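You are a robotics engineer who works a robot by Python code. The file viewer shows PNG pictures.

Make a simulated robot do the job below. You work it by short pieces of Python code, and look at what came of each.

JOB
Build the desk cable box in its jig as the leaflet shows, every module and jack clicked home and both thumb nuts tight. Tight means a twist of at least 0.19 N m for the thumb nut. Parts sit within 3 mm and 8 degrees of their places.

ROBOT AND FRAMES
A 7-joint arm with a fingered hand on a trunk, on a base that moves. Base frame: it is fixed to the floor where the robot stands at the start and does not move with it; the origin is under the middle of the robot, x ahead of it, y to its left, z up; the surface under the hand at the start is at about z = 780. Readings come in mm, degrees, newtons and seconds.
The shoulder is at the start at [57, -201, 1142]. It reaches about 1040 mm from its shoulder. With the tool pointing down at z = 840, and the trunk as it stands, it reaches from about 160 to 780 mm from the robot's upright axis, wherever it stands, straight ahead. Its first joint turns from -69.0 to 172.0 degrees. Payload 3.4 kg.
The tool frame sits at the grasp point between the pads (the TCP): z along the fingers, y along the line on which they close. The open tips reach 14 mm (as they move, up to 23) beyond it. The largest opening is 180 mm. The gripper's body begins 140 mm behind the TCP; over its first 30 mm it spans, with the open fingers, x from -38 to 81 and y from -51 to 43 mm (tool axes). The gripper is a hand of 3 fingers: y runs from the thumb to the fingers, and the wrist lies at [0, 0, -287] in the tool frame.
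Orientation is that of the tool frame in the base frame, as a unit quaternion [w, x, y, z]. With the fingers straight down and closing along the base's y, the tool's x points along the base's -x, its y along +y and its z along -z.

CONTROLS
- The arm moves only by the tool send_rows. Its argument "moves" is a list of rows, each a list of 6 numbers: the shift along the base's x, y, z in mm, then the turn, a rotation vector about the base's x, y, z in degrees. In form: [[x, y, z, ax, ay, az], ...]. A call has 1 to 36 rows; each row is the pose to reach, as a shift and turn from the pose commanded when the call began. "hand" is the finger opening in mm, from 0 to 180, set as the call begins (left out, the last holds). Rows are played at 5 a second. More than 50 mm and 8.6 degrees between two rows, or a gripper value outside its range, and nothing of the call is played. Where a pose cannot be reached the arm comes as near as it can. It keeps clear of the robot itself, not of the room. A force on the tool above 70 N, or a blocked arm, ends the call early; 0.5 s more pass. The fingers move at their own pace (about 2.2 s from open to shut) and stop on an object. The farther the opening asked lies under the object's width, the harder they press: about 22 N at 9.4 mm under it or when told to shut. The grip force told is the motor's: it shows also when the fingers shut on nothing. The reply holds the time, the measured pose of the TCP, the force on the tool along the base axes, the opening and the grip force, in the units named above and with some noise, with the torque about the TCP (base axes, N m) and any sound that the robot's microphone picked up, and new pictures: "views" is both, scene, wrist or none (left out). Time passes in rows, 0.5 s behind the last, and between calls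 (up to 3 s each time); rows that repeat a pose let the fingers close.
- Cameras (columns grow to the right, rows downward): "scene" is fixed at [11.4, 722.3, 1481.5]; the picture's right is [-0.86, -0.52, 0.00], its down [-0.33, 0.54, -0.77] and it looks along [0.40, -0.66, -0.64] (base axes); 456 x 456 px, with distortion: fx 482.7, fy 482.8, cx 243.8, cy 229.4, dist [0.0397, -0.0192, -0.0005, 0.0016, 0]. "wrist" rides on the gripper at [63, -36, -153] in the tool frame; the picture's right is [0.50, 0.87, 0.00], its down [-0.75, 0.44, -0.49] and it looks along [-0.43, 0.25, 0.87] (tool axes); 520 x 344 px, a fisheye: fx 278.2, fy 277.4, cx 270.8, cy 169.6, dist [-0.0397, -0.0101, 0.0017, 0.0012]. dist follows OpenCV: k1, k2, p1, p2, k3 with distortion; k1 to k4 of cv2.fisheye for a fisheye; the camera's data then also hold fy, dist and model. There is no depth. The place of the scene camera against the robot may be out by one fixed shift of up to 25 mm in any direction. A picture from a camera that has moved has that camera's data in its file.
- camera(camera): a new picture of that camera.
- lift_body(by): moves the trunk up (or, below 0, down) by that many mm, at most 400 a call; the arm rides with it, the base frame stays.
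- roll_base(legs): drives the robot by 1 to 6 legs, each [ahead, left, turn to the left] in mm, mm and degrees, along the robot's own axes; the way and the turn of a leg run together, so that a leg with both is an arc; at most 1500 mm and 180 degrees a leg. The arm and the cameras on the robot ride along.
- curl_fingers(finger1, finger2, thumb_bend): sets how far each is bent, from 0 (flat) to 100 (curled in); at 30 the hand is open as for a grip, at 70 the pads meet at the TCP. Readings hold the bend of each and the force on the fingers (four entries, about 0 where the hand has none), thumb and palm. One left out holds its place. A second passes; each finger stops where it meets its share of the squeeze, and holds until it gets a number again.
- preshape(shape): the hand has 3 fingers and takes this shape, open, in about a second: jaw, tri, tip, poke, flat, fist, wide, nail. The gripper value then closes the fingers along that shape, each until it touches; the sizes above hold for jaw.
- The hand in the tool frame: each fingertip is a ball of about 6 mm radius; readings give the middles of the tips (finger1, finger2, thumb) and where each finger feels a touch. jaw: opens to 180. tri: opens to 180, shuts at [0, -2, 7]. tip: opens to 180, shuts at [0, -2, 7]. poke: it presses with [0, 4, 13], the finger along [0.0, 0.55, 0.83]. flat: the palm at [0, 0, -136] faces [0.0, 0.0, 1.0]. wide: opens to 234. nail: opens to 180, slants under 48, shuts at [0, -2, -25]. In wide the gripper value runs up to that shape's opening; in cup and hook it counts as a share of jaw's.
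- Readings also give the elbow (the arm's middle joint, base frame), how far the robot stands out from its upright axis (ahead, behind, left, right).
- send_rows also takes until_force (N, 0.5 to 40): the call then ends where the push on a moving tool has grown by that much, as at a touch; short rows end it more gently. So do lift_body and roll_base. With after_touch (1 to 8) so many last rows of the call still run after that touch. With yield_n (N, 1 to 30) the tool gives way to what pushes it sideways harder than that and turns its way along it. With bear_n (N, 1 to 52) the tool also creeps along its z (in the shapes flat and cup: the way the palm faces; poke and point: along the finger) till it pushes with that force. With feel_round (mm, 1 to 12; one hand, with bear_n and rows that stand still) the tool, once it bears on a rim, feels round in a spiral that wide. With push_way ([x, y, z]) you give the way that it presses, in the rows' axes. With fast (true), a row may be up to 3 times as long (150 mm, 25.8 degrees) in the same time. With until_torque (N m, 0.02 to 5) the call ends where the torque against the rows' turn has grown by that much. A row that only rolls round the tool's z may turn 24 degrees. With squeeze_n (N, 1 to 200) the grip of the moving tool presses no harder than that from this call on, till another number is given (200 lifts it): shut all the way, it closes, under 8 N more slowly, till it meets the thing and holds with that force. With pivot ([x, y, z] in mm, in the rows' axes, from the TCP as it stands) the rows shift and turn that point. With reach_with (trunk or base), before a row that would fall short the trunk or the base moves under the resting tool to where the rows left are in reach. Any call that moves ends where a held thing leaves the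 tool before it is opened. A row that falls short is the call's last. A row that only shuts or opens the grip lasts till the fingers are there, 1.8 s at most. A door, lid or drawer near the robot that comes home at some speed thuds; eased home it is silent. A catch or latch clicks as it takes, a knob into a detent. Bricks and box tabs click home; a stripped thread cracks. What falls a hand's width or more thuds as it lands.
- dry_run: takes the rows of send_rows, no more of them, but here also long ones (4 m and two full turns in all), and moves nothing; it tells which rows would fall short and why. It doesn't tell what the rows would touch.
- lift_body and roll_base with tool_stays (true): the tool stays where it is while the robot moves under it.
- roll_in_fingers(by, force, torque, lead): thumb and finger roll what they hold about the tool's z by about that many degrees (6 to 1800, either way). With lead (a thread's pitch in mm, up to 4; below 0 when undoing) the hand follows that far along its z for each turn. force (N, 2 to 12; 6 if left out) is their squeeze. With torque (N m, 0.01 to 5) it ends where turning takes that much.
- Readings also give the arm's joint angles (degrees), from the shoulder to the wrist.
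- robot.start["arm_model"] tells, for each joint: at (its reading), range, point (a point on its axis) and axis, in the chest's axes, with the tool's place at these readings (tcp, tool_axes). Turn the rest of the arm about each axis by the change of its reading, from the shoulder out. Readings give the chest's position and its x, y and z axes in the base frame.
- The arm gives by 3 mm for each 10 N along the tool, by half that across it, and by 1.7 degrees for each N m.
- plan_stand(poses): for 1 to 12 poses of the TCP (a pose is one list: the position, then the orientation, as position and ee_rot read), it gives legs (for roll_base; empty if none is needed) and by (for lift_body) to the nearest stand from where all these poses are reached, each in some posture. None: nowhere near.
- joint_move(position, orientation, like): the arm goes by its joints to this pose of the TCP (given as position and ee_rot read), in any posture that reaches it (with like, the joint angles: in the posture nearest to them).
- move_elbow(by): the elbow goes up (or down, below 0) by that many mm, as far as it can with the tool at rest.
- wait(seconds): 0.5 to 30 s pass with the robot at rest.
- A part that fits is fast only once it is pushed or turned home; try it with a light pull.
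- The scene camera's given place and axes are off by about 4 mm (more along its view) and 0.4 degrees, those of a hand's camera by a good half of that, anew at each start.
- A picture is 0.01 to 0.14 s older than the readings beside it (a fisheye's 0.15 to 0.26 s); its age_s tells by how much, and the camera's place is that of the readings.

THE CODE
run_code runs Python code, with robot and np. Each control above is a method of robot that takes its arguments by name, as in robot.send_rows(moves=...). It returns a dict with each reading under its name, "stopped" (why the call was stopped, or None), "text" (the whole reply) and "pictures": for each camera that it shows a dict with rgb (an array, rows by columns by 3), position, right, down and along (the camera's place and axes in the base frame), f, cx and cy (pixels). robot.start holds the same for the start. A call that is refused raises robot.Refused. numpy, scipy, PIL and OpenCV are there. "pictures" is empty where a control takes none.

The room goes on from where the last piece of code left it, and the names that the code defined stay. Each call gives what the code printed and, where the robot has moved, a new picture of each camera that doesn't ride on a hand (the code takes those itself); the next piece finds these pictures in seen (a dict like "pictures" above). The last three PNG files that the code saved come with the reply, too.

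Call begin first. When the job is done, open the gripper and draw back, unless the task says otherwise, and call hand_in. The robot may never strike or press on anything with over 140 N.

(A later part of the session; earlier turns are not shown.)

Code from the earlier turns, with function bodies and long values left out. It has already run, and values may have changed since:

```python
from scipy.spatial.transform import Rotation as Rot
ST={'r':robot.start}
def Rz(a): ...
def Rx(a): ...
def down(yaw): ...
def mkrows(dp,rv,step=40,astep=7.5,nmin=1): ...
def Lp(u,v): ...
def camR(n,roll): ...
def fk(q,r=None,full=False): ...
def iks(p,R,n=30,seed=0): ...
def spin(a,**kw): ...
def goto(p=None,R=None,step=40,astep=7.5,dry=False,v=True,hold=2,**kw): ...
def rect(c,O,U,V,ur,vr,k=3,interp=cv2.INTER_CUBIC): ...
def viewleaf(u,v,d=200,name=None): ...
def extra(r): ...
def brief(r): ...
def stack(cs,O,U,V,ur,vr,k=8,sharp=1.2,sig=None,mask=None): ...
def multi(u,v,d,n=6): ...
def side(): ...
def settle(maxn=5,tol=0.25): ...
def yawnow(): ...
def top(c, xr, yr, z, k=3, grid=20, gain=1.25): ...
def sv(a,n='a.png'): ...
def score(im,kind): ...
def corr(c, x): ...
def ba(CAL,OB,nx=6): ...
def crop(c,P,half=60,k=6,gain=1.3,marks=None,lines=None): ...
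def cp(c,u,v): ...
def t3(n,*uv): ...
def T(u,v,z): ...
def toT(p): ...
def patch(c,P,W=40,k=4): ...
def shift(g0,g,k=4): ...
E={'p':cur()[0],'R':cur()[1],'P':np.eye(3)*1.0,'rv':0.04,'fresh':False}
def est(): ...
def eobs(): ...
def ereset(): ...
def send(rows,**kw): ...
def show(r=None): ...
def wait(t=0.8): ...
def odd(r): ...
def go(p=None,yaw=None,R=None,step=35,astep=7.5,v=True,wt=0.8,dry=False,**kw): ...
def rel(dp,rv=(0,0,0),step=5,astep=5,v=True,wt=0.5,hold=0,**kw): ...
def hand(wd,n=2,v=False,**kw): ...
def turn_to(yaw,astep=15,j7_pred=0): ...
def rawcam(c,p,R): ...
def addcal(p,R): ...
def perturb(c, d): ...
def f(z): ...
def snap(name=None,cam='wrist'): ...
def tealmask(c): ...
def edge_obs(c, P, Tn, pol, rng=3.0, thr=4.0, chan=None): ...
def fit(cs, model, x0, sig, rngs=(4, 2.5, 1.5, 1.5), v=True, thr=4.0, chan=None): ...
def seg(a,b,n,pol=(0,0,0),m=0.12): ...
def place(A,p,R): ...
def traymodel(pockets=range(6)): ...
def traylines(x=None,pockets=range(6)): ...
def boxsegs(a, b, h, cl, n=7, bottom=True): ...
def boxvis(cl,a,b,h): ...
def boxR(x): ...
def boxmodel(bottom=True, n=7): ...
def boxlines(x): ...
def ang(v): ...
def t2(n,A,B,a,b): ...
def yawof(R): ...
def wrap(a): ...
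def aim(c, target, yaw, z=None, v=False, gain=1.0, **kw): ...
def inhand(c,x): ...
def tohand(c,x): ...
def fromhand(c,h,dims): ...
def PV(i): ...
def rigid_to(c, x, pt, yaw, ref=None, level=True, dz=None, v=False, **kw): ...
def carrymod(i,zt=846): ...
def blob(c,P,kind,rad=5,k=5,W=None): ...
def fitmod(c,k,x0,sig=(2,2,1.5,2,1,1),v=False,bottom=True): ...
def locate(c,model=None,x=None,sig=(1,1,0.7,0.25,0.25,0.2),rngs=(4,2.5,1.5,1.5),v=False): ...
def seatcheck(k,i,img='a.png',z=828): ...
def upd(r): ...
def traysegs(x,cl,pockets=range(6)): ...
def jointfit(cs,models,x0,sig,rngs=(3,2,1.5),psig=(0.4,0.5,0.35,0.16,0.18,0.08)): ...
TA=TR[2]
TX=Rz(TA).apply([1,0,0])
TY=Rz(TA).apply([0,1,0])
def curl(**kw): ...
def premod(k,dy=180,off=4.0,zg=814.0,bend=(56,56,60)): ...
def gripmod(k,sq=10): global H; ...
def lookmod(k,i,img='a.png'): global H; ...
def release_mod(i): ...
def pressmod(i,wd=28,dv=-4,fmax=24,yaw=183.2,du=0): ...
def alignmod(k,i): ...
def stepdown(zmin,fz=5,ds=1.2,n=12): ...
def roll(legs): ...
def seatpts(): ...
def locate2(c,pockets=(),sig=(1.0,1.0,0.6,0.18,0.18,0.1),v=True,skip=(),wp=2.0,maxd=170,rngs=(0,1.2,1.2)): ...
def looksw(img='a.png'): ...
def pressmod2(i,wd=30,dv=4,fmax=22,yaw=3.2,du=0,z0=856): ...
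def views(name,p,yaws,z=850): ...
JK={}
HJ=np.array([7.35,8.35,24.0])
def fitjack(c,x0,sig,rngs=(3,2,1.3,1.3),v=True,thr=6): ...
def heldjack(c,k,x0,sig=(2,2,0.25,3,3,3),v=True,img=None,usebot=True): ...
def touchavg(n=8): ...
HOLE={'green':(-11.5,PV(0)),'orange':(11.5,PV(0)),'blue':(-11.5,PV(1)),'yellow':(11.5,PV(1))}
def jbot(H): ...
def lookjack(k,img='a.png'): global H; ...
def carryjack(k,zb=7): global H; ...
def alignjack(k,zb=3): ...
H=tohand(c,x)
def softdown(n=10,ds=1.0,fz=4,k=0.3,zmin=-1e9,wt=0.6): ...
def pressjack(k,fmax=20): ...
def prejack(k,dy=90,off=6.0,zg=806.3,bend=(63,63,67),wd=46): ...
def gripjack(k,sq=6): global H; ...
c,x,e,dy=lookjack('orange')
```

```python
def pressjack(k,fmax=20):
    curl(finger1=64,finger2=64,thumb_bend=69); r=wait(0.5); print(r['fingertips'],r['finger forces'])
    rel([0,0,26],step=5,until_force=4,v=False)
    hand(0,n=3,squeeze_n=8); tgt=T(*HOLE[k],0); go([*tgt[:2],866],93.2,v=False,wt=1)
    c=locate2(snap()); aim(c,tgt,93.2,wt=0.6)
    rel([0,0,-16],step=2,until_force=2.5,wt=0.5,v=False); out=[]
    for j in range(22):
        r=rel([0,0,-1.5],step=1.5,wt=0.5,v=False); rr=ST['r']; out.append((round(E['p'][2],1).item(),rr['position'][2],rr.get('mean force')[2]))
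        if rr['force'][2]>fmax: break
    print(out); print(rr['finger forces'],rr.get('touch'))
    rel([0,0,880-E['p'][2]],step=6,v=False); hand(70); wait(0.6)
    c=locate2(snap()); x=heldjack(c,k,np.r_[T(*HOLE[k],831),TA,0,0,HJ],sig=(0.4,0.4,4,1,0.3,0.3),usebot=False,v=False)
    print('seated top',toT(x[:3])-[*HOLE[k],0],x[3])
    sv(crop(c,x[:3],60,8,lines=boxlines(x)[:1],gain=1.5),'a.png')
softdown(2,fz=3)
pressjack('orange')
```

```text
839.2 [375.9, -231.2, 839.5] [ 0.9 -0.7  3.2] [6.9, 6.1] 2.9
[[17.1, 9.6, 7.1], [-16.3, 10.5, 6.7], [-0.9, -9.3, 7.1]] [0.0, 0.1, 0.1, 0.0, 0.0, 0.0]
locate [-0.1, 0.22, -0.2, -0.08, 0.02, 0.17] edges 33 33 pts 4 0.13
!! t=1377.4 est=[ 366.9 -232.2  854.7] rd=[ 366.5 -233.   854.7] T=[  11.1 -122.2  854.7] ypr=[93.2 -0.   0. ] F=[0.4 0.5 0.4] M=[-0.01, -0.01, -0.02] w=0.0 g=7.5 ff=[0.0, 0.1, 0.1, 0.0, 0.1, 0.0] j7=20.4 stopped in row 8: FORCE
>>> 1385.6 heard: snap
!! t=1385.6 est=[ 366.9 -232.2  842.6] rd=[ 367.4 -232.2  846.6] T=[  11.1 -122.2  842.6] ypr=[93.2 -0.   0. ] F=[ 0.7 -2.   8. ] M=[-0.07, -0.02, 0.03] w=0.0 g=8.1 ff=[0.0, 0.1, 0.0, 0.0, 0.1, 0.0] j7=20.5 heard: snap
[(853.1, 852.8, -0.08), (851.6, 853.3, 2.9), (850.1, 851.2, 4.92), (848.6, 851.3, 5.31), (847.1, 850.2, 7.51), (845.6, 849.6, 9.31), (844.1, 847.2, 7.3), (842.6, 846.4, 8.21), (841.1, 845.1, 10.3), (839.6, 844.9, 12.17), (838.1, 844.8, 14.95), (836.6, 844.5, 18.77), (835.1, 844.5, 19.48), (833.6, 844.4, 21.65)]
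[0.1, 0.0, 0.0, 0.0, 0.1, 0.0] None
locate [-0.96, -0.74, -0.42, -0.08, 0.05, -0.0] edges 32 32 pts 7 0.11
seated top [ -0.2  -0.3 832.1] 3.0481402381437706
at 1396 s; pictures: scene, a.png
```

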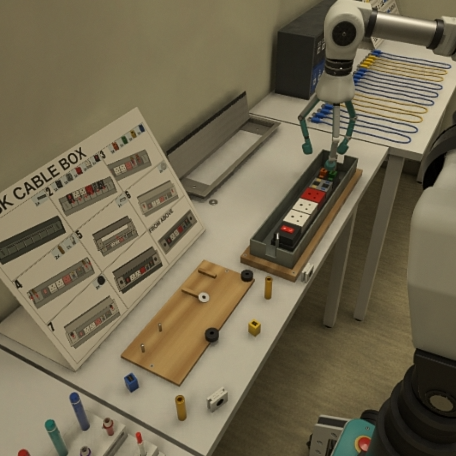

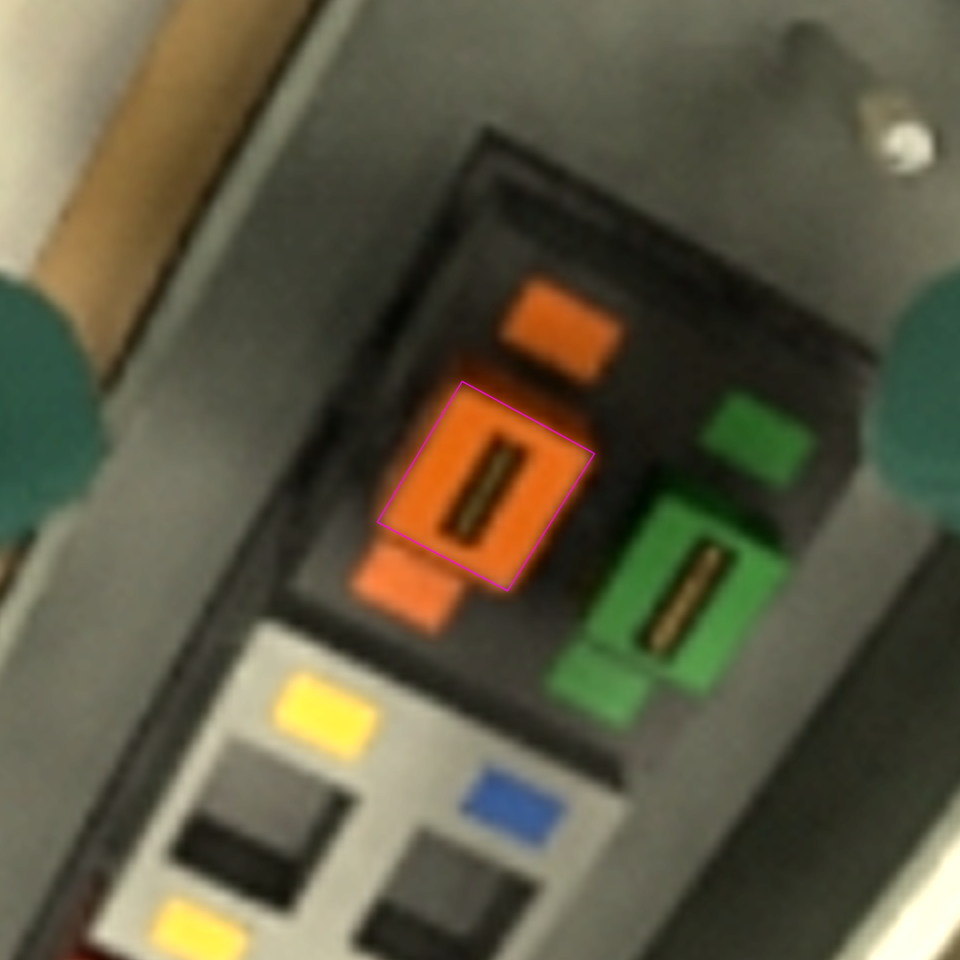

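```python
go([*E['p'][:2],900],v=False); hand(46)
go([390,300,905],v=False,wt=1.5); turn_to(230); go([392,430,905],v=False,wt=1.5); turn_to(348); show(); print(ST['r']['joint angles'],ST['r']['elbow'])
go([395,446,807],348,dry=True)
c=snap(); x=fitjack(c,np.r_[396,452.3,805.5,78,0,0,HJ],(3,3,0.08,5,0,0),rngs=(4,3,1.5,1.3)); JK['blue']=x
sv(crop(c,x[:3],110,5,lines=boxlines(x)),'a.png')
```

```text
t=1413.9 est=[392.1 430.3 905.6] rd=[392.  430.9 905.7] T=[ 72.8 537.9 905.6] ypr=[-12.   -0.   -0.1] F=[-0.2  0.1  1.7] M=[-0.02, -0.03, -0.02] w=46.5 g=0.1 ff=[0.0, 0.0, 0.0, 0.1, 0.1, 0.0] j7=-170.4 mean force: [0.11, -0.01, 0.0]
[103.2, -8.9, -81.7, 78.1, -88.0, 98.3, -170.4] [406.3, 80.0, 1142.1]
every row is in reach
fingertips at the last pose, as now bent (base frame): [[374.0, 465.0, 800.0], [422.0, 454.0, 800.0], [389.0, 416.0, 800.0]]
fit [397.21, 452.49, 805.5, 70.88, 0.0, 0.0, 7.35, 8.35, 24.0] n 57 of 60 inl 56 med 0.12
at 1414 s; pictures: scene, a.png
```

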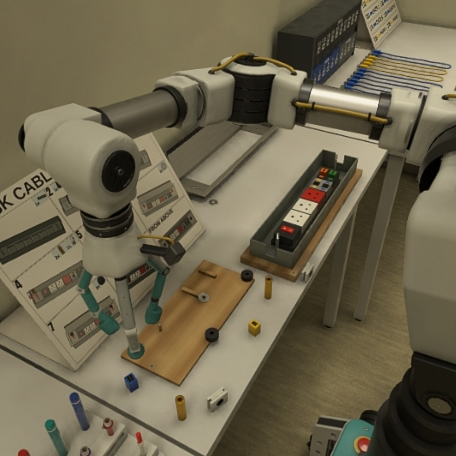

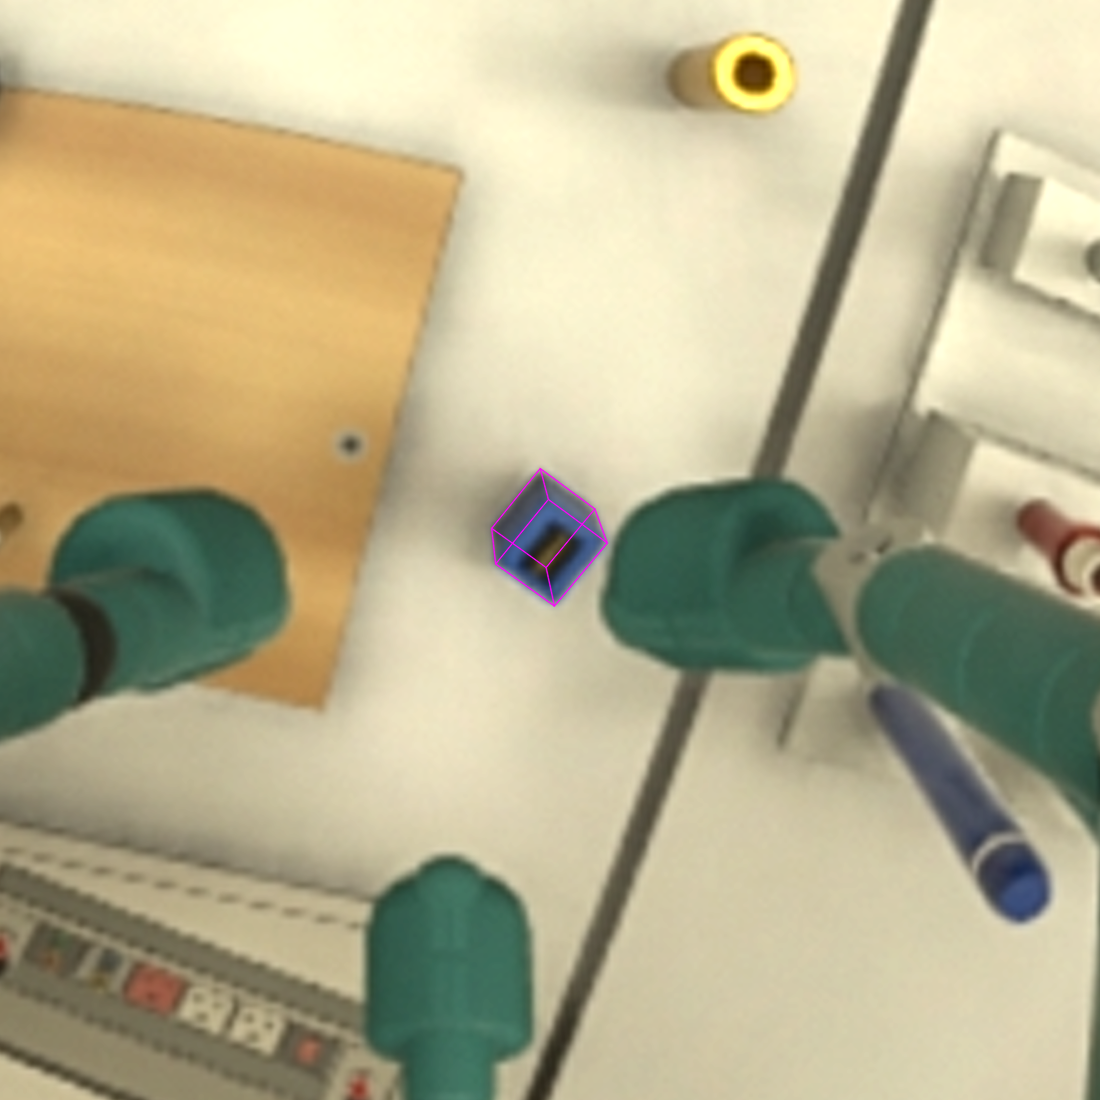

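```python
c=prejack('blue',dy=270,zg=805.8)
```

```text
fit [395.72, 451.73, 805.5, 70.95, 0.0, 0.0, 7.35, 8.35, 24.0] n 56 of 60 inl 52 med 0.13
pose [395.1 444.9 831.1] target [393.8 446.1 805.5]
fit [395.87, 451.76, 805.49, 71.34, 0.0, 0.0, 7.35, 8.35, 24.0] n 60 of 60 inl 56 med 0.15
pose [393.9 447.  806.4] target [394.  446.1 805.5]
[[19.6, 11.2, 6.9], [-19.8, 11.7, 6.8], [0.1, -13.7, 7.3]] [0.0, 0.1, 0.0, 0.0, 0.0, 0.0]
fit [396.4, 451.83, 805.5, 71.24, 0.0, 0.0, 7.35, 8.35, 24.0] n 55 of 60 inl 51 med 0.19
in hand (array([-0.5,  6.3,  1.7]), array([-90.3,  -0.1,  -0. ]))
at 1431 s; pictures: scene, a.png, b.png
```

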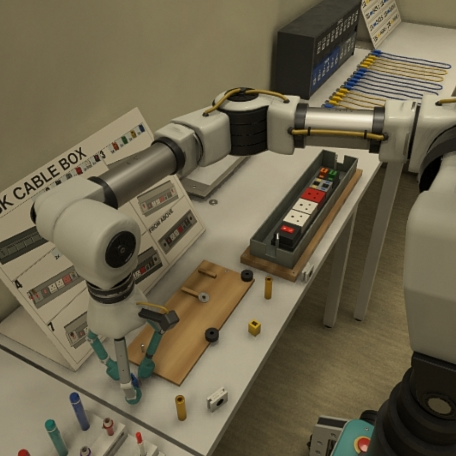

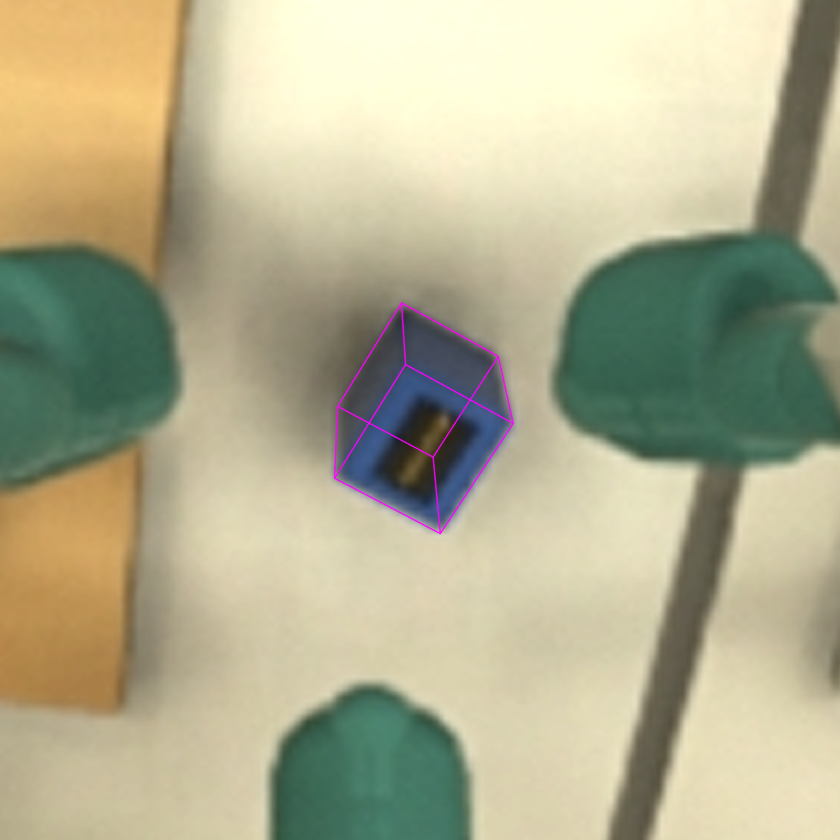

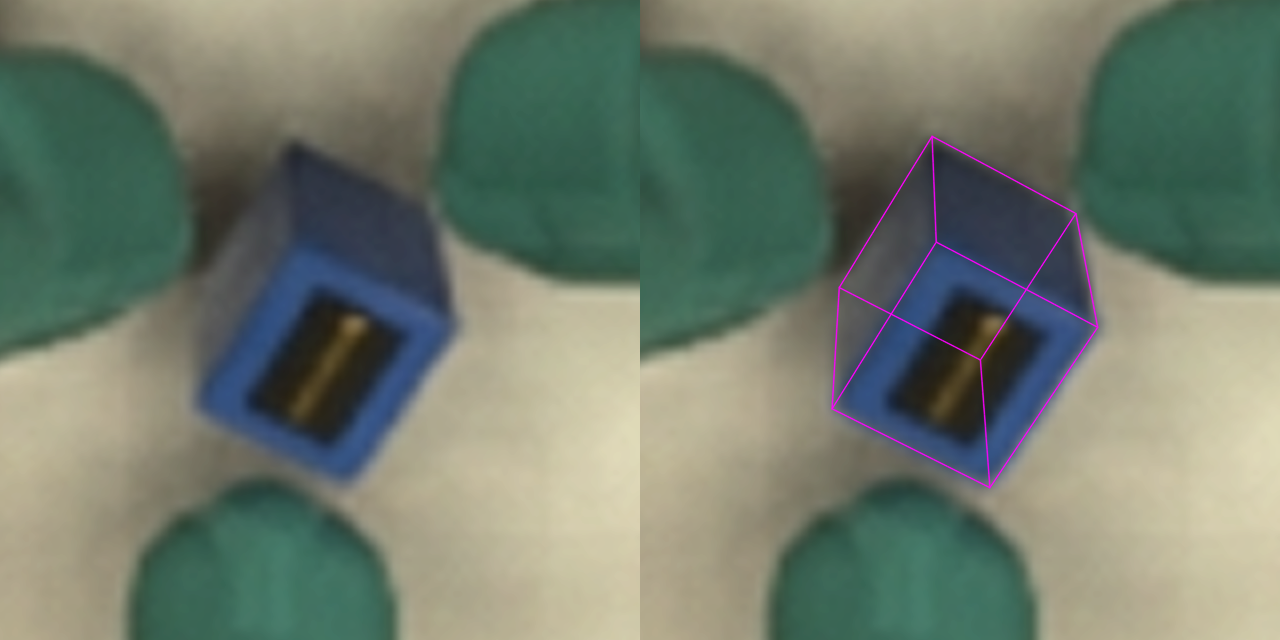

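```python
gripjack('blue')
go([*E['p'][:2],900],v=False,step=15); go([390,400,900],v=False); turn_to(180,astep=10); go([380,150,900],v=False,step=25)
carryjack('blue',zb=11); c,x,e,dy=alignjack('blue')
softdown(11,fz=3)
c,x,e,dy=lookjack('blue')
```

```text
t=1433.6 est=[394.  447.  805.8] rd=[392.8 447.1 805.6] T=[ 75.7 554.5 805.8] ypr=[-18.8   0.   -0. ] F=[-1.7 -0.8 -0.8] M=[0.02, 0.02, -0.03] w=9.9 g=5.9 ff=[5.0, 5.2, 0.1, 0.0, 4.8, 0.0] j7=-164.3 mean force: [-0.04, -0.18, 0.17] | touch: [[7.6, 5.9, 7.4], [-9.2, 7.4, 6.5], [-0.3, -0.9, 5.3]]
touch centre -0.5400000000000009 6.49 z0 0.9904057723520054
jack top (array([-0.8,  7.5,  0.6]), array([90.2,  1. , -2.5])) bottom [-1.9  7.9 24.6] n 32 10 res 0.21
t=1467.0 est=[ 349.3 -185.1  858.2] rd=[ 351.  -184.2  857.3] T=[ -3.8 -74.2 858.2] ypr=[93.4  2.5 -1. ] F=[-0.1 -0.4  1.1] M=[0.0, 0.0, 0.0] w=9.4 g=6.4 ff=[6.3, 6.2, 0.0, 0.0, 2.9, 0.1] j7=31.4 mean force: [0.05, -0.06, -0.21] | touch: [[8.0, 8.7, 6.9], [-9.7, 7.5, 6.9], [0.3, -0.8, 7.0]]
locate [-1.53, -0.73, 0.11, -0.03, 0.03, 0.14] edges 37 34 pts 10 0.05
inhand [-0.7  8.8  0.6] | bottom-hole (u,v,z) [-0.11, 0.3, 9.99] dyaw -0.74 tilt [0.1, 0.14]
locate [0.4, 0.04, -0.41, -0.12, 0.01, 0.13] edges 37 37 pts 10 0.08
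inhand [-0.8  8.7  0.6] | bottom-hole (u,v,z) [-0.77, -1.26, 4.56] dyaw 0.61 tilt [0.07, -0.15]
locate [-0.98, -0.14, -0.13, -0.15, 0.01, 0.22] edges 37 37 pts 10 0.07
inhand [-0.7  8.8  0.6] | bottom-hole (u,v,z) [-0.68, -0.93, 2.75] dyaw 0.09 tilt [0.08, -0.1]
locate [-0.22, -0.81, -1.38, -0.12, 0.03, 0.17] edges 37 37 pts 10 0.08
inhand [-0.8  8.7  0.6] | bottom-hole (u,v,z) [0.07, 0.3, 3.28] dyaw 0.31 tilt [0.11, -0.08]
849.1 [350.4, -184.7, 849.5] [-0.   0.1 -0. ] [6.3, 6.2] 2.8
848.0 [349.9, -184.8, 847.4] [-0.3  0.1 -0.1] [6.5, 6.5] 2.9
847.0 [351.5, -184.5, 846.2] [ 0.3  0.1 -0.2] [6.3, 6.5] 2.9
845.9 [349.8, -183.6, 845.4] [-0.  -0.3  0.5] [6.4, 6.5] 2.9
844.9 [350.0, -184.3, 843.9] [-0.1 -0.4  2.4] [6.0, 6.2] 2.8
843.9 [349.9, -184.3, 843.9] [-0.6 -0.9  2.9] [6.4, 6.2] 2.7
842.9 [349.5, -184.7, 843.7] [0.  0.  2.7] [6.1, 6.5] 2.9
841.9 [349.7, -184.2, 843.7] [-0.4 -0.1  4.7] [6.2, 6.8] 3.0
locate [-0.71, -0.31, -0.51, -0.07, 0.06, 0.1] edges 37 34 pts 10 0.07
inhand [-0.6  9.2  0.6] | bottom-hole (u,v,z) [-1.22, 0.25, -3.0] dyaw 0.13 tilt [0.09, -0.04]
at 1482 s; pictures: scene, b.png, a.png
```

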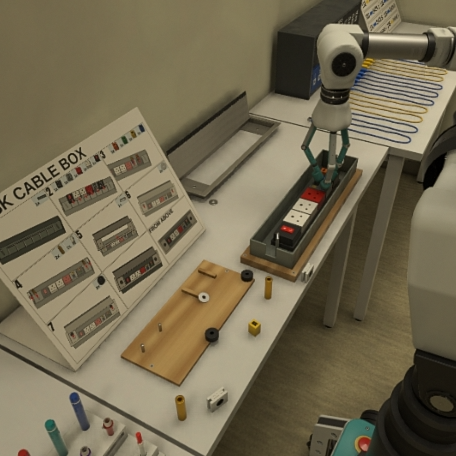

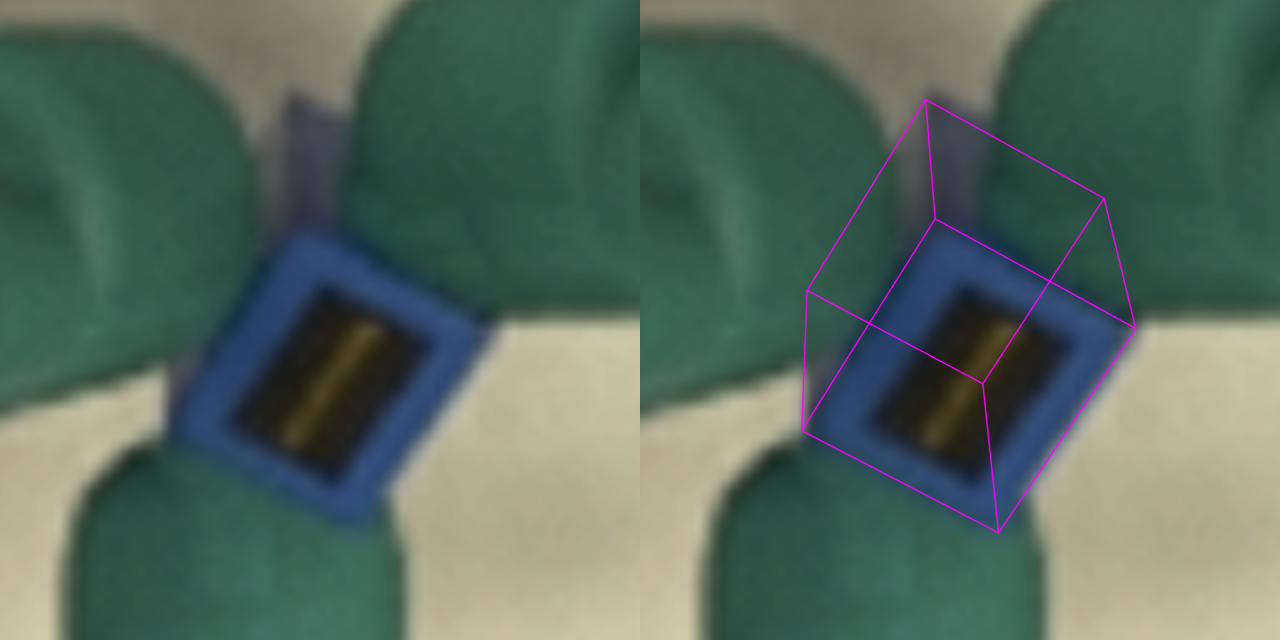

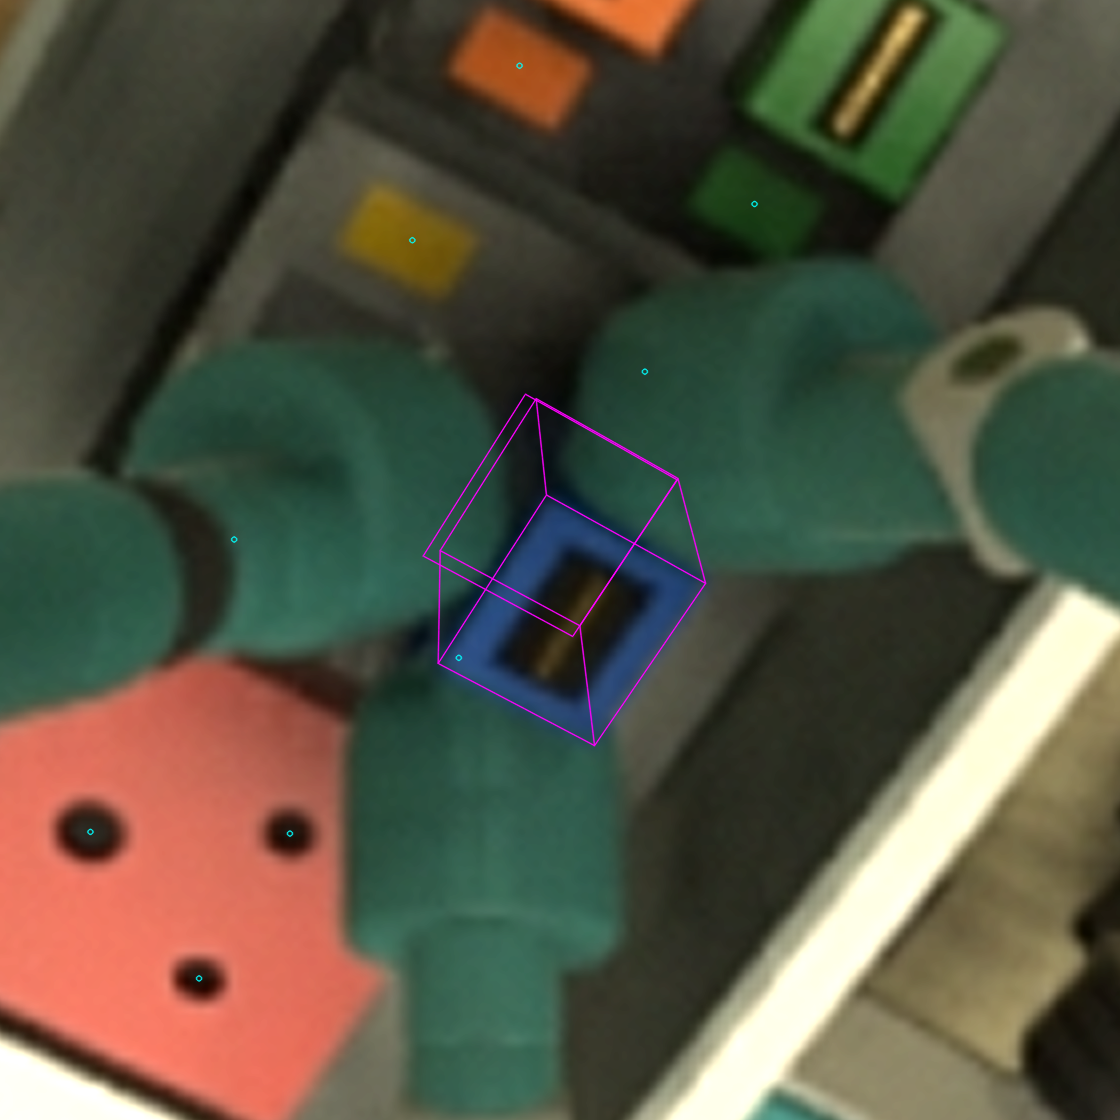

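```python
rel([0,0,4],step=2,wt=0.6); c,x,e,dy=lookjack('blue',None)
rel(1.3*TX,step=2,wt=0.6); c,x,e,dy=lookjack('blue',None)
softdown(8,fz=3.5)
c,x,e,dy=lookjack('blue')
```

```text
t=1483.2 est=[ 350.2 -184.4  846. ] rd=[ 350.6 -185.2  846.9] T=[ -2.9 -73.5 846. ] ypr=[93.7  2.5 -1. ] F=[-0.4  0.3 -0.2] M=[0.03, 0.0, 0.0] w=9.6 g=5.8 ff=[5.8, 6.1, 0.0, 0.0, 2.8, 0.1] j7=31.0 mean force: [-0.29, 0.09, -0.24] | touch: [[8.6, 7.7, 7.1], [-7.6, 8.1, 6.9], [-0.2, 1.1, 7.1]]
locate [0.2, 0.16, -1.2, -0.14, 0.04, 0.14] edges 36 33 pts 10 0.09
inhand [-0.2  8.6  0.6] | bottom-hole (u,v,z) [-0.14, -0.49, -0.97] dyaw 0.45 tilt [0.13, -0.04]
t=1484.6 est=[ 351.5 -184.3  846.1] rd=[ 351.9 -183.8  848.4] T=[ -1.6 -73.5 846.1] ypr=[93.7  2.5 -1. ] F=[ 0.7  0.  -0.3] M=[0.01, 0.01, 0.02] w=9.6 g=6.4 ff=[6.2, 6.3, 0.1, 0.0, 2.5, 0.0] j7=31.2 mean force: [0.12, 0.17, -0.09] | touch: [[9.3, 8.3, 7.0], [-8.1, 8.3, 7.2], [-0.3, 0.1, 6.8]]
locate [-2.03, -0.4, -1.03, -0.05, 0.04, 0.18] edges 36 33 pts 9 0.11
inhand [-0.4  8.7  0.6] | bottom-hole (u,v,z) [1.5, 0.69, 0.31] dyaw 0.61 tilt [0.06, -0.1]
845.1 [351.7, -185.4, 845.1] [ 0.1 -0.1  0.2] [5.9, 5.5] 2.5
844.1 [351.9, -184.6, 845.2] [-0.2 -0.1  3.5] [6.7, 6.5] 2.5
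843.1 [351.7, -184.0, 845.2] [-1.1 -0.3  3.4] [6.9, 6.6] 2.4
842.1 [351.2, -183.8, 844.9] [-0.9 -1.3  5.4] [7.2, 6.1] 2.4
locate [-0.62, -0.08, -0.49, -0.12, 0.04, 0.2] edges 36 36 pts 9 0.09
inhand [-0.4  9.4  0.6] | bottom-hole (u,v,z) [0.86, 0.3, -2.64] dyaw 0.73 tilt [0.05, -0.15]
at 1490 s; pictures: scene, a.png
```

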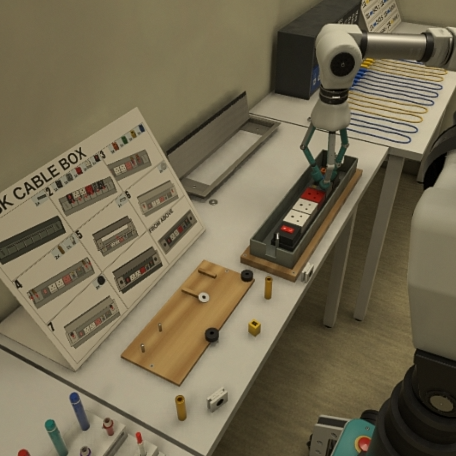

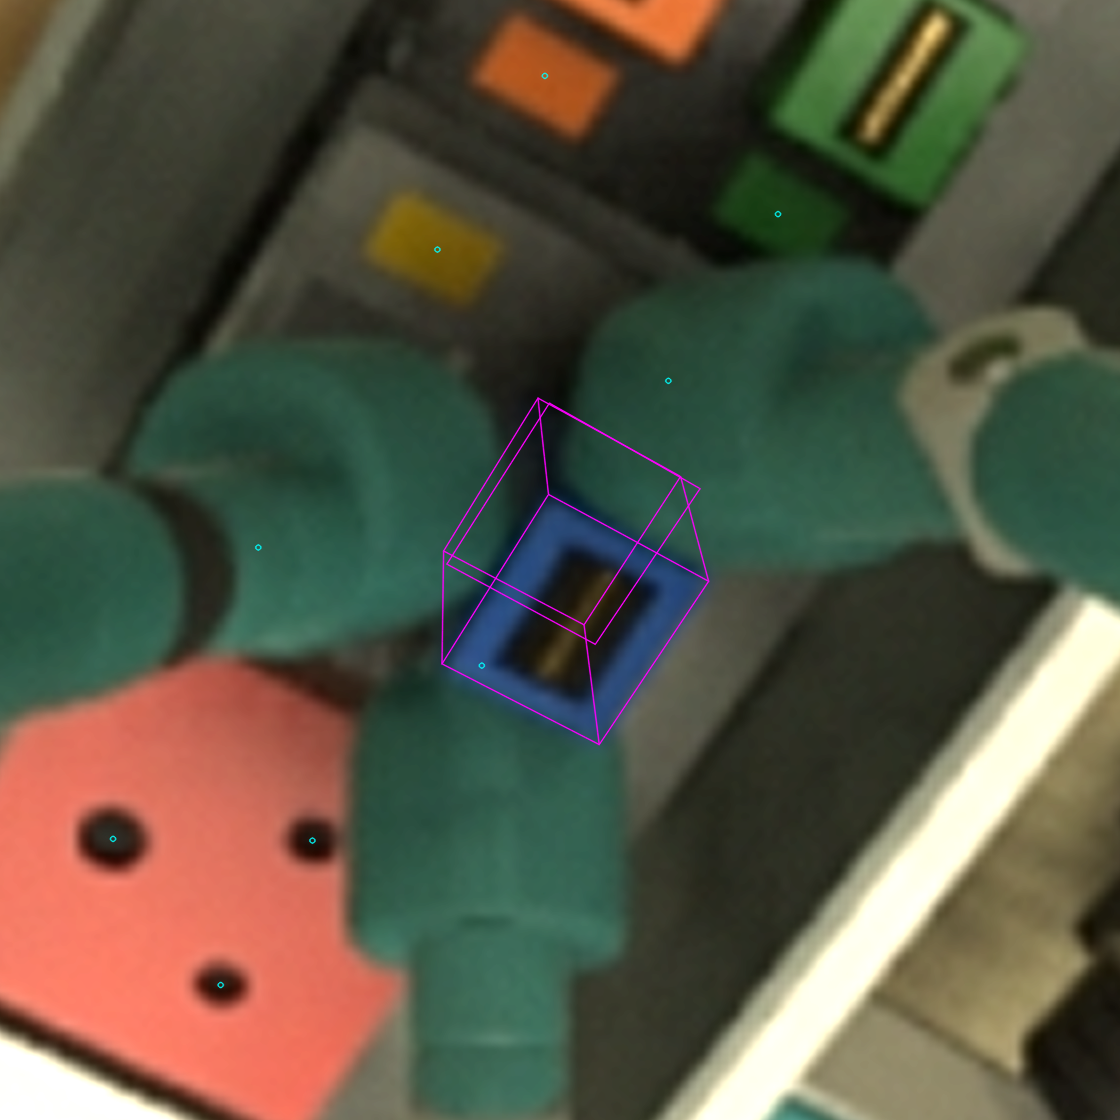

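```python
rel([0,0,28],step=4,v=False); p_back=E['p'].copy()
rel(125*TY,step=20,v=False,wt=1)
c=snap(); x=heldjack(c,'blue',fromhand(c,(np.array([-0.4,8.7,0.6]),H[1]),HJ),sig=(2,2,0.1,3,4,4),img='b.png'); print(touchavg(5))
```

```text
jack top (array([-0.6,  9. ,  0.6]), array([90.8, -1.7, -4.7])) bottom [-2.5  8.3 24.5] n 32 10 res 0.16
[[ 7.7  8.   7.3]
 [-9.2  7.9  6.7]
 [ 0.1  1.1  6.8]]
at 1498 s; pictures: scene, b.png
```

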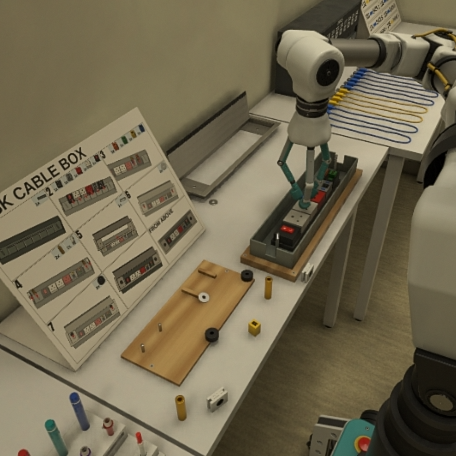

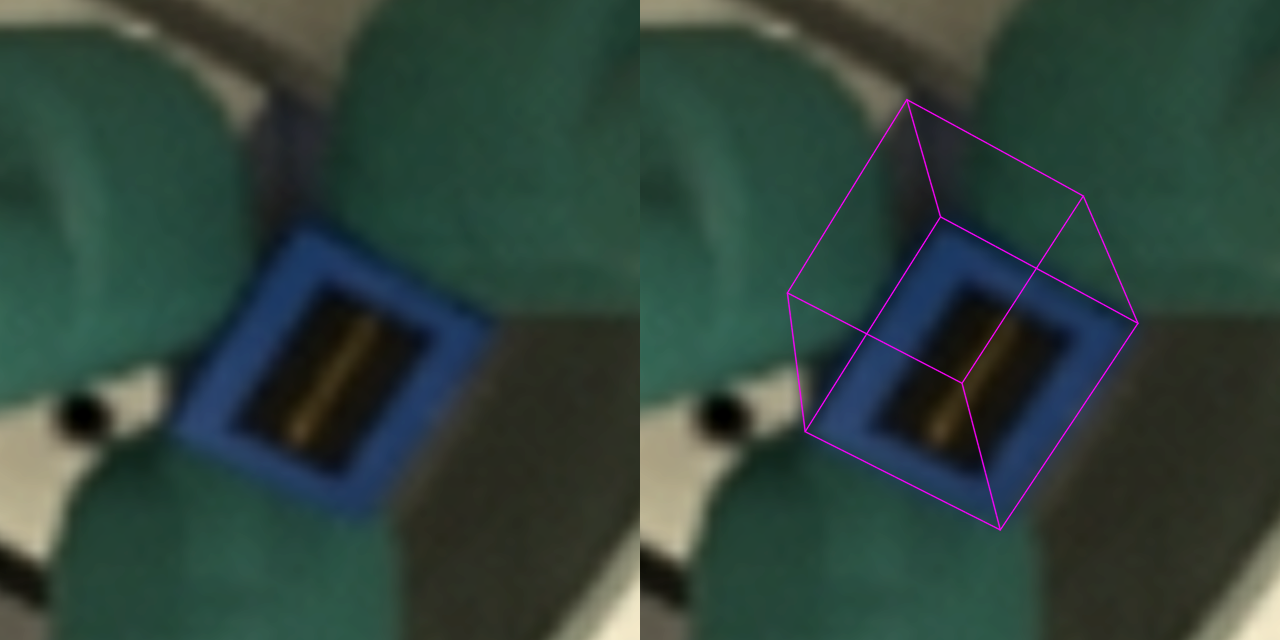

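```python
go([480,-150,875],v=False,step=20); go([480,-150,850],v=False,step=10,wt=1)
c=snap(); x=heldjack(c,'blue',fromhand(c,(np.array([-0.4,8.7,0.6]),H[1]),HJ),sig=(2,2,0.1,3,4,4),img='b.png')
sv(np.hstack([crop(c,x[:3]-[0,0,14],20,16,gain=2),crop(c,x[:3]-[0,0,14],20,16,gain=2,lines=boxlines(x))]),'a.png')
```

```text
jack top (array([-0.6,  8.8,  0.6]), array([91.1, -1.7, -4.5])) bottom [-2.5  8.1 24.5] n 32 10 res 0.16
at 1503 s; pictures: scene, b.png, a.png
```

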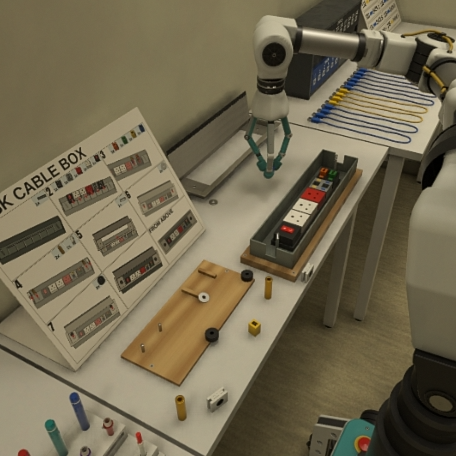

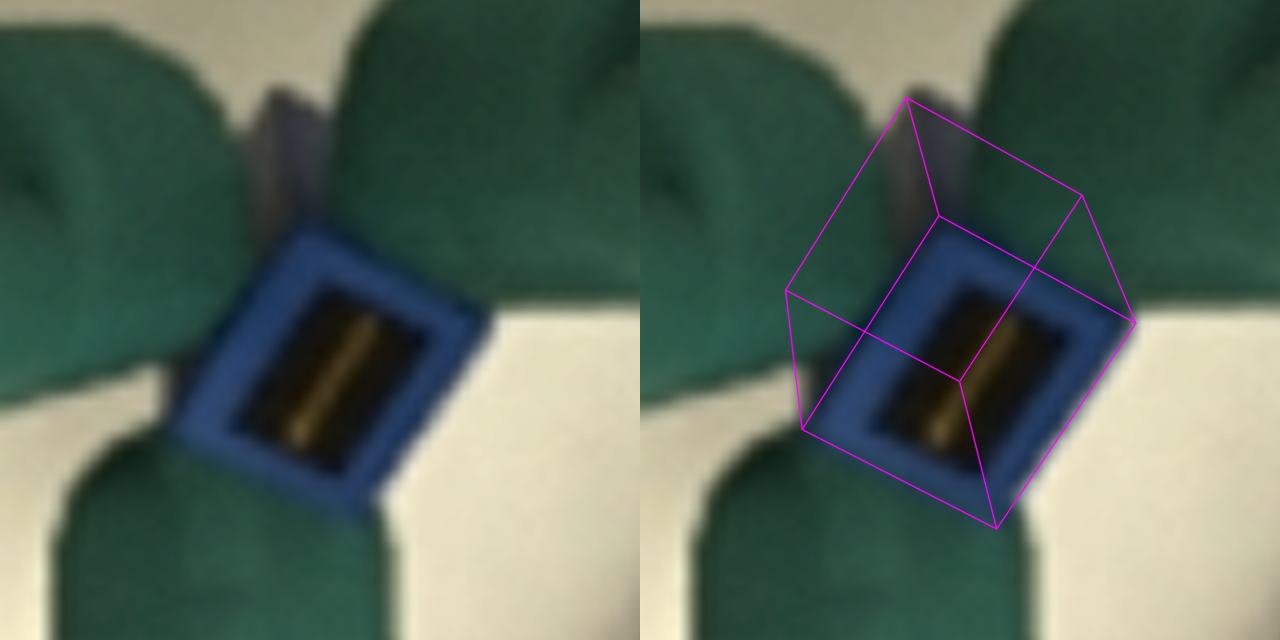

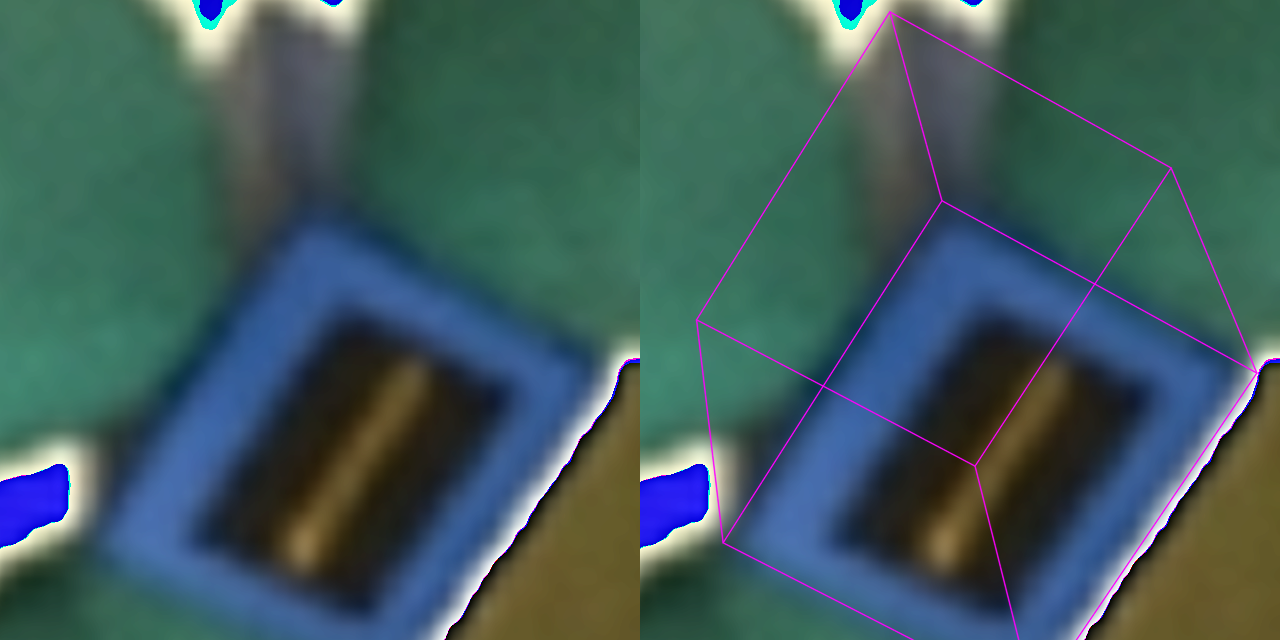

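```python
def setH(top,bot,yaw):
    d=np.array(top,float)-np.array(bot,float); d/=np.linalg.norm(d)
    Rb=down(0).inv()*Rz(yaw); z=Rb.apply([0,0,1]); ax=np.cross(z,d)
    return (np.array(top,float),Rot.from_rotvec(ax)*Rb)
H=setH([-0.7,8.9,0.3],[-1.3,8.1,24.3],-90.6); print(jbot(H))
carryjack('blue',zb=11); c,x,e,dy=alignjack('blue')
softdown(11,fz=3)
c,x,e,dy=lookjack('blue')
```

```text
[-1.3  8.1 24.3]
t=1513.4 est=[ 350.5 -184.9  857.7] rd=[ 349.8 -184.4  858.9] T=[ -2.6 -74.1 857.7] ypr=[93.8  1.4  1.9] F=[ 0.6  0.3 -0.1] M=[0.0, 0.0, 0.04] w=9.0 g=6.3 ff=[6.2, 6.1, 0.0, 0.0, 2.2, 0.0] j7=30.1 mean force: [-0.11, -0.1, -0.16] | touch: [[7.6, 7.5, 7.0], [-8.6, 7.2, 7.3], [-0.3, 1.1, 6.7]]
locate [-0.86, -0.6, 0.1, -0.06, 0.03, 0.13] edges 39 39 pts 9 0.13
inhand [-0.4  9.   0.3] | bottom-hole (u,v,z) [0.28, -1.04, 12.5] dyaw 0.44 tilt [-0.18, -0.23]
locate [-0.81, -0.83, -1.36, -0.29, 0.06, 0.29] edges 38 38 pts 10 0.12
inhand [-0.5  8.9  0.3] | bottom-hole (u,v,z) [-0.49, -0.09, 2.5] dyaw 0.3 tilt [-0.07, -0.3]
847.3 [350.4, -185.0, 847.6] [-0.1  0.2 -0. ] [6.2, 6.2] 2.2
846.3 [349.3, -183.9, 846.6] [-0.2  0.2  0.1] [6.3, 6.0] 2.3
845.3 [348.9, -182.9, 846.4] [ 0.3  0.1 -0. ] [6.2, 6.0] 2.2
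844.4 [349.3, -183.1, 844.7] [-0.2 -0.1 -0.2] [6.1, 6.1] 2.2
843.4 [348.6, -184.3, 843.7] [0.  0.1 0.2] [6.2, 6.1] 2.2
842.4 [349.4, -183.8, 843.1] [-0.2 -0.1 -0. ] [6.2, 6.2] 2.2
841.4 [348.9, -184.8, 841.0] [-0.1  1.2  0.8] [5.9, 6.8] 2.5
840.4 [350.2, -183.9, 840.8] [0.6 0.7 1.9] [6.4, 6.4] 2.5
839.4 [351.3, -184.8, 840.6] [-0.7  0.3  1.5] [6.3, 6.5] 2.1
838.5 [351.2, -184.9, 840.0] [ 0.1 -0.2  2.6] [6.5, 6.4] 2.4
837.5 [350.0, -184.0, 838.6] [-0.1  0.1  2.1] [6.4, 6.5] 2.4
locate [-0.01, 0.13, -1.33, -0.09, 0.06, 0.13] edges 37 34 pts 9 0.12
inhand [-0.7  8.9  0.3] | bottom-hole (u,v,z) [-0.23, 0.64, -8.61] dyaw 0.01 tilt [0.02, -0.2]
at 1529 s; pictures: scene, a.png
```

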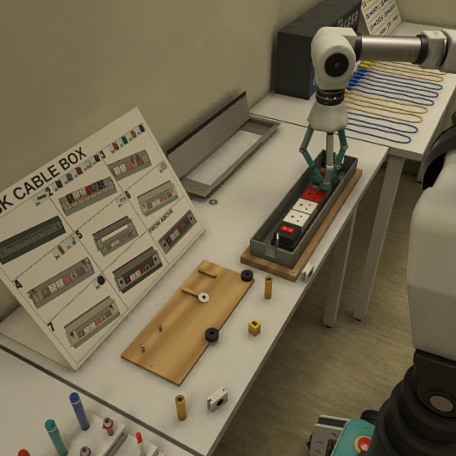

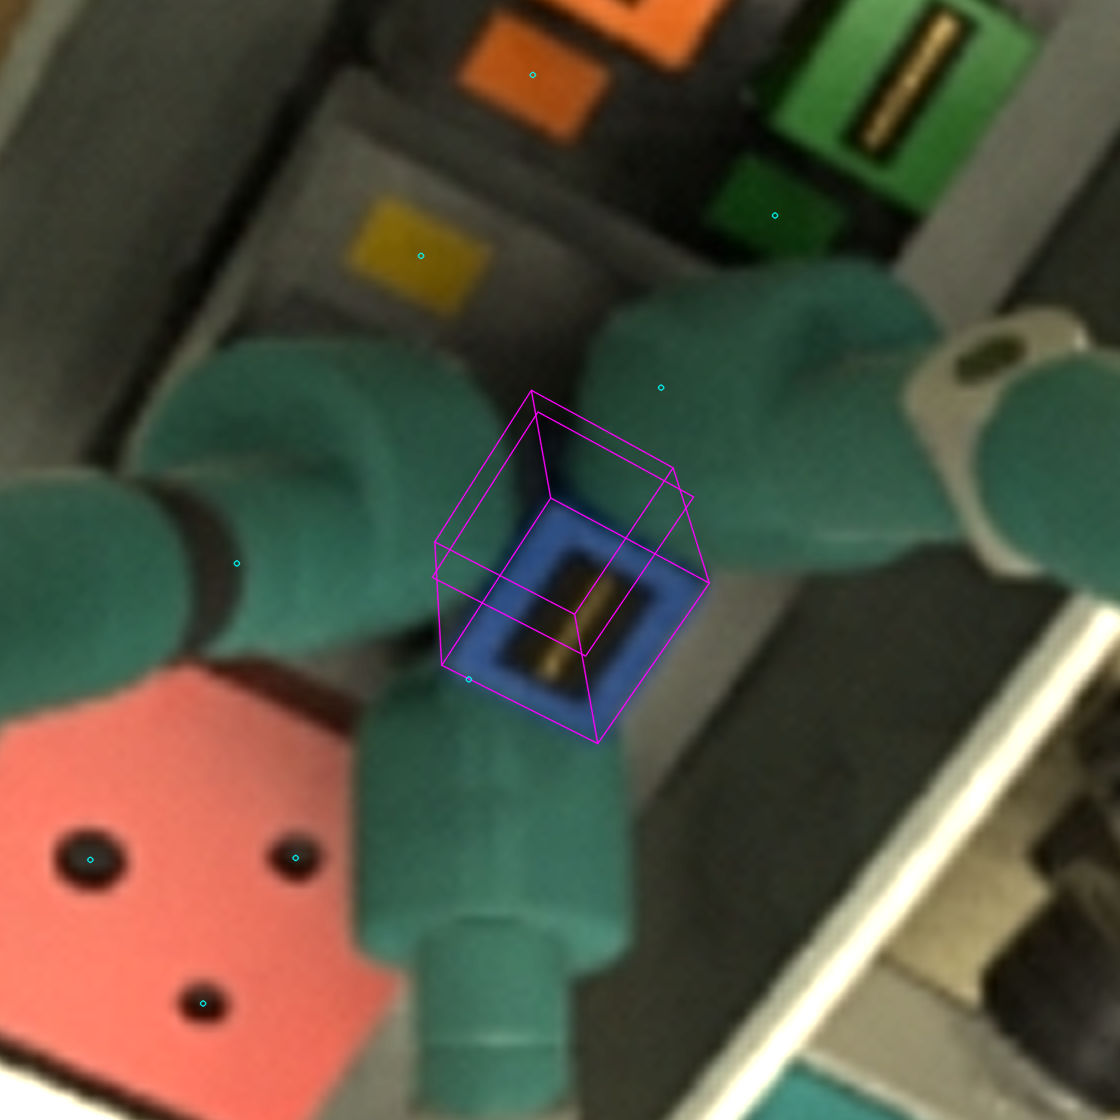

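```python
import inspect
pressjack('blue')
show()
```

```text
[[17.5, 9.6, 7.6], [-17.1, 10.0, 6.5], [0.6, -8.6, 7.4]] [0.0, 0.0, 0.1, 0.0, 0.1, 0.0]
locate [-0.99, -1.27, -0.96, -0.01, 0.03, 0.22] edges 33 32 pts 9 0.11
!! t=1539.0 est=[ 342.  -184.5  852.8] rd=[ 340.6 -185.8  852.8] T=[-11.  -73.2 852.8] ypr=[92.9  0.  -0. ] F=[-0.5 -0.5  0.1] M=[0.03, -0.02, 0.03] w=0.0 g=7.8 ff=[0.0, 0.1, 0.1, 0.0, 0.0, 0.0] j7=29.7 stopped in row 8: FORCE
>>> 1546.2 heard: snap
!! t=1546.2 est=[ 341.9 -184.6  843.9] rd=[ 342.  -184.3  844.8] T=[-11.2 -73.3 843.9] ypr=[92.9  0.  -0. ] F=[-2.1 -1.7  7. ] M=[-0.06, 0.04, 0.02] w=0.0 g=8.4 ff=[0.0, 0.1, 0.0, 0.0, 0.0, 0.1] j7=29.8 heard: snap
[(852.2, 853.0, 1.02), (851.4, 852.7, 2.62), (849.9, 850.2, 6.76), (848.4, 850.6, 7.17), (846.9, 848.0, 9.17), (845.4, 848.5, 7.89), (843.9, 844.7, 7.2), (842.4, 844.5, 10.39), (840.9, 844.3, 13.0), (839.4, 845.5, 15.1), (837.9, 845.2, 19.64), (836.4, 845.0, 22.27)]
[21.4, 0.0, 0.0, 0.1, 0.0, 0.0] [[3.6, 2.2, 10.5], None, None]
locate [-0.65, 0.15, 0.0, -0.0, 0.01, 0.13] edges 34 34 pts 12 0.09
seated top [ -0.1  -0.4 831. ] 3.0957152341477534
t=1555.5 est=[ 341.8 -184.6  879.9] rd=[ 340.2 -184.   878.6] T=[-11.2 -73.3 879.9] ypr=[92.9  0.  -0. ] F=[-0.3 -0.1 -0.7] M=[-0.01, 0.01, 0.0] w=69.4 g=0.0 ff=[0.0, 0.1, 0.0, 0.1, 0.0, 0.0] j7=29.9 mean force: [0.4, -0.03, 0.09]
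at 1556 s; pictures: scene, a.png
```

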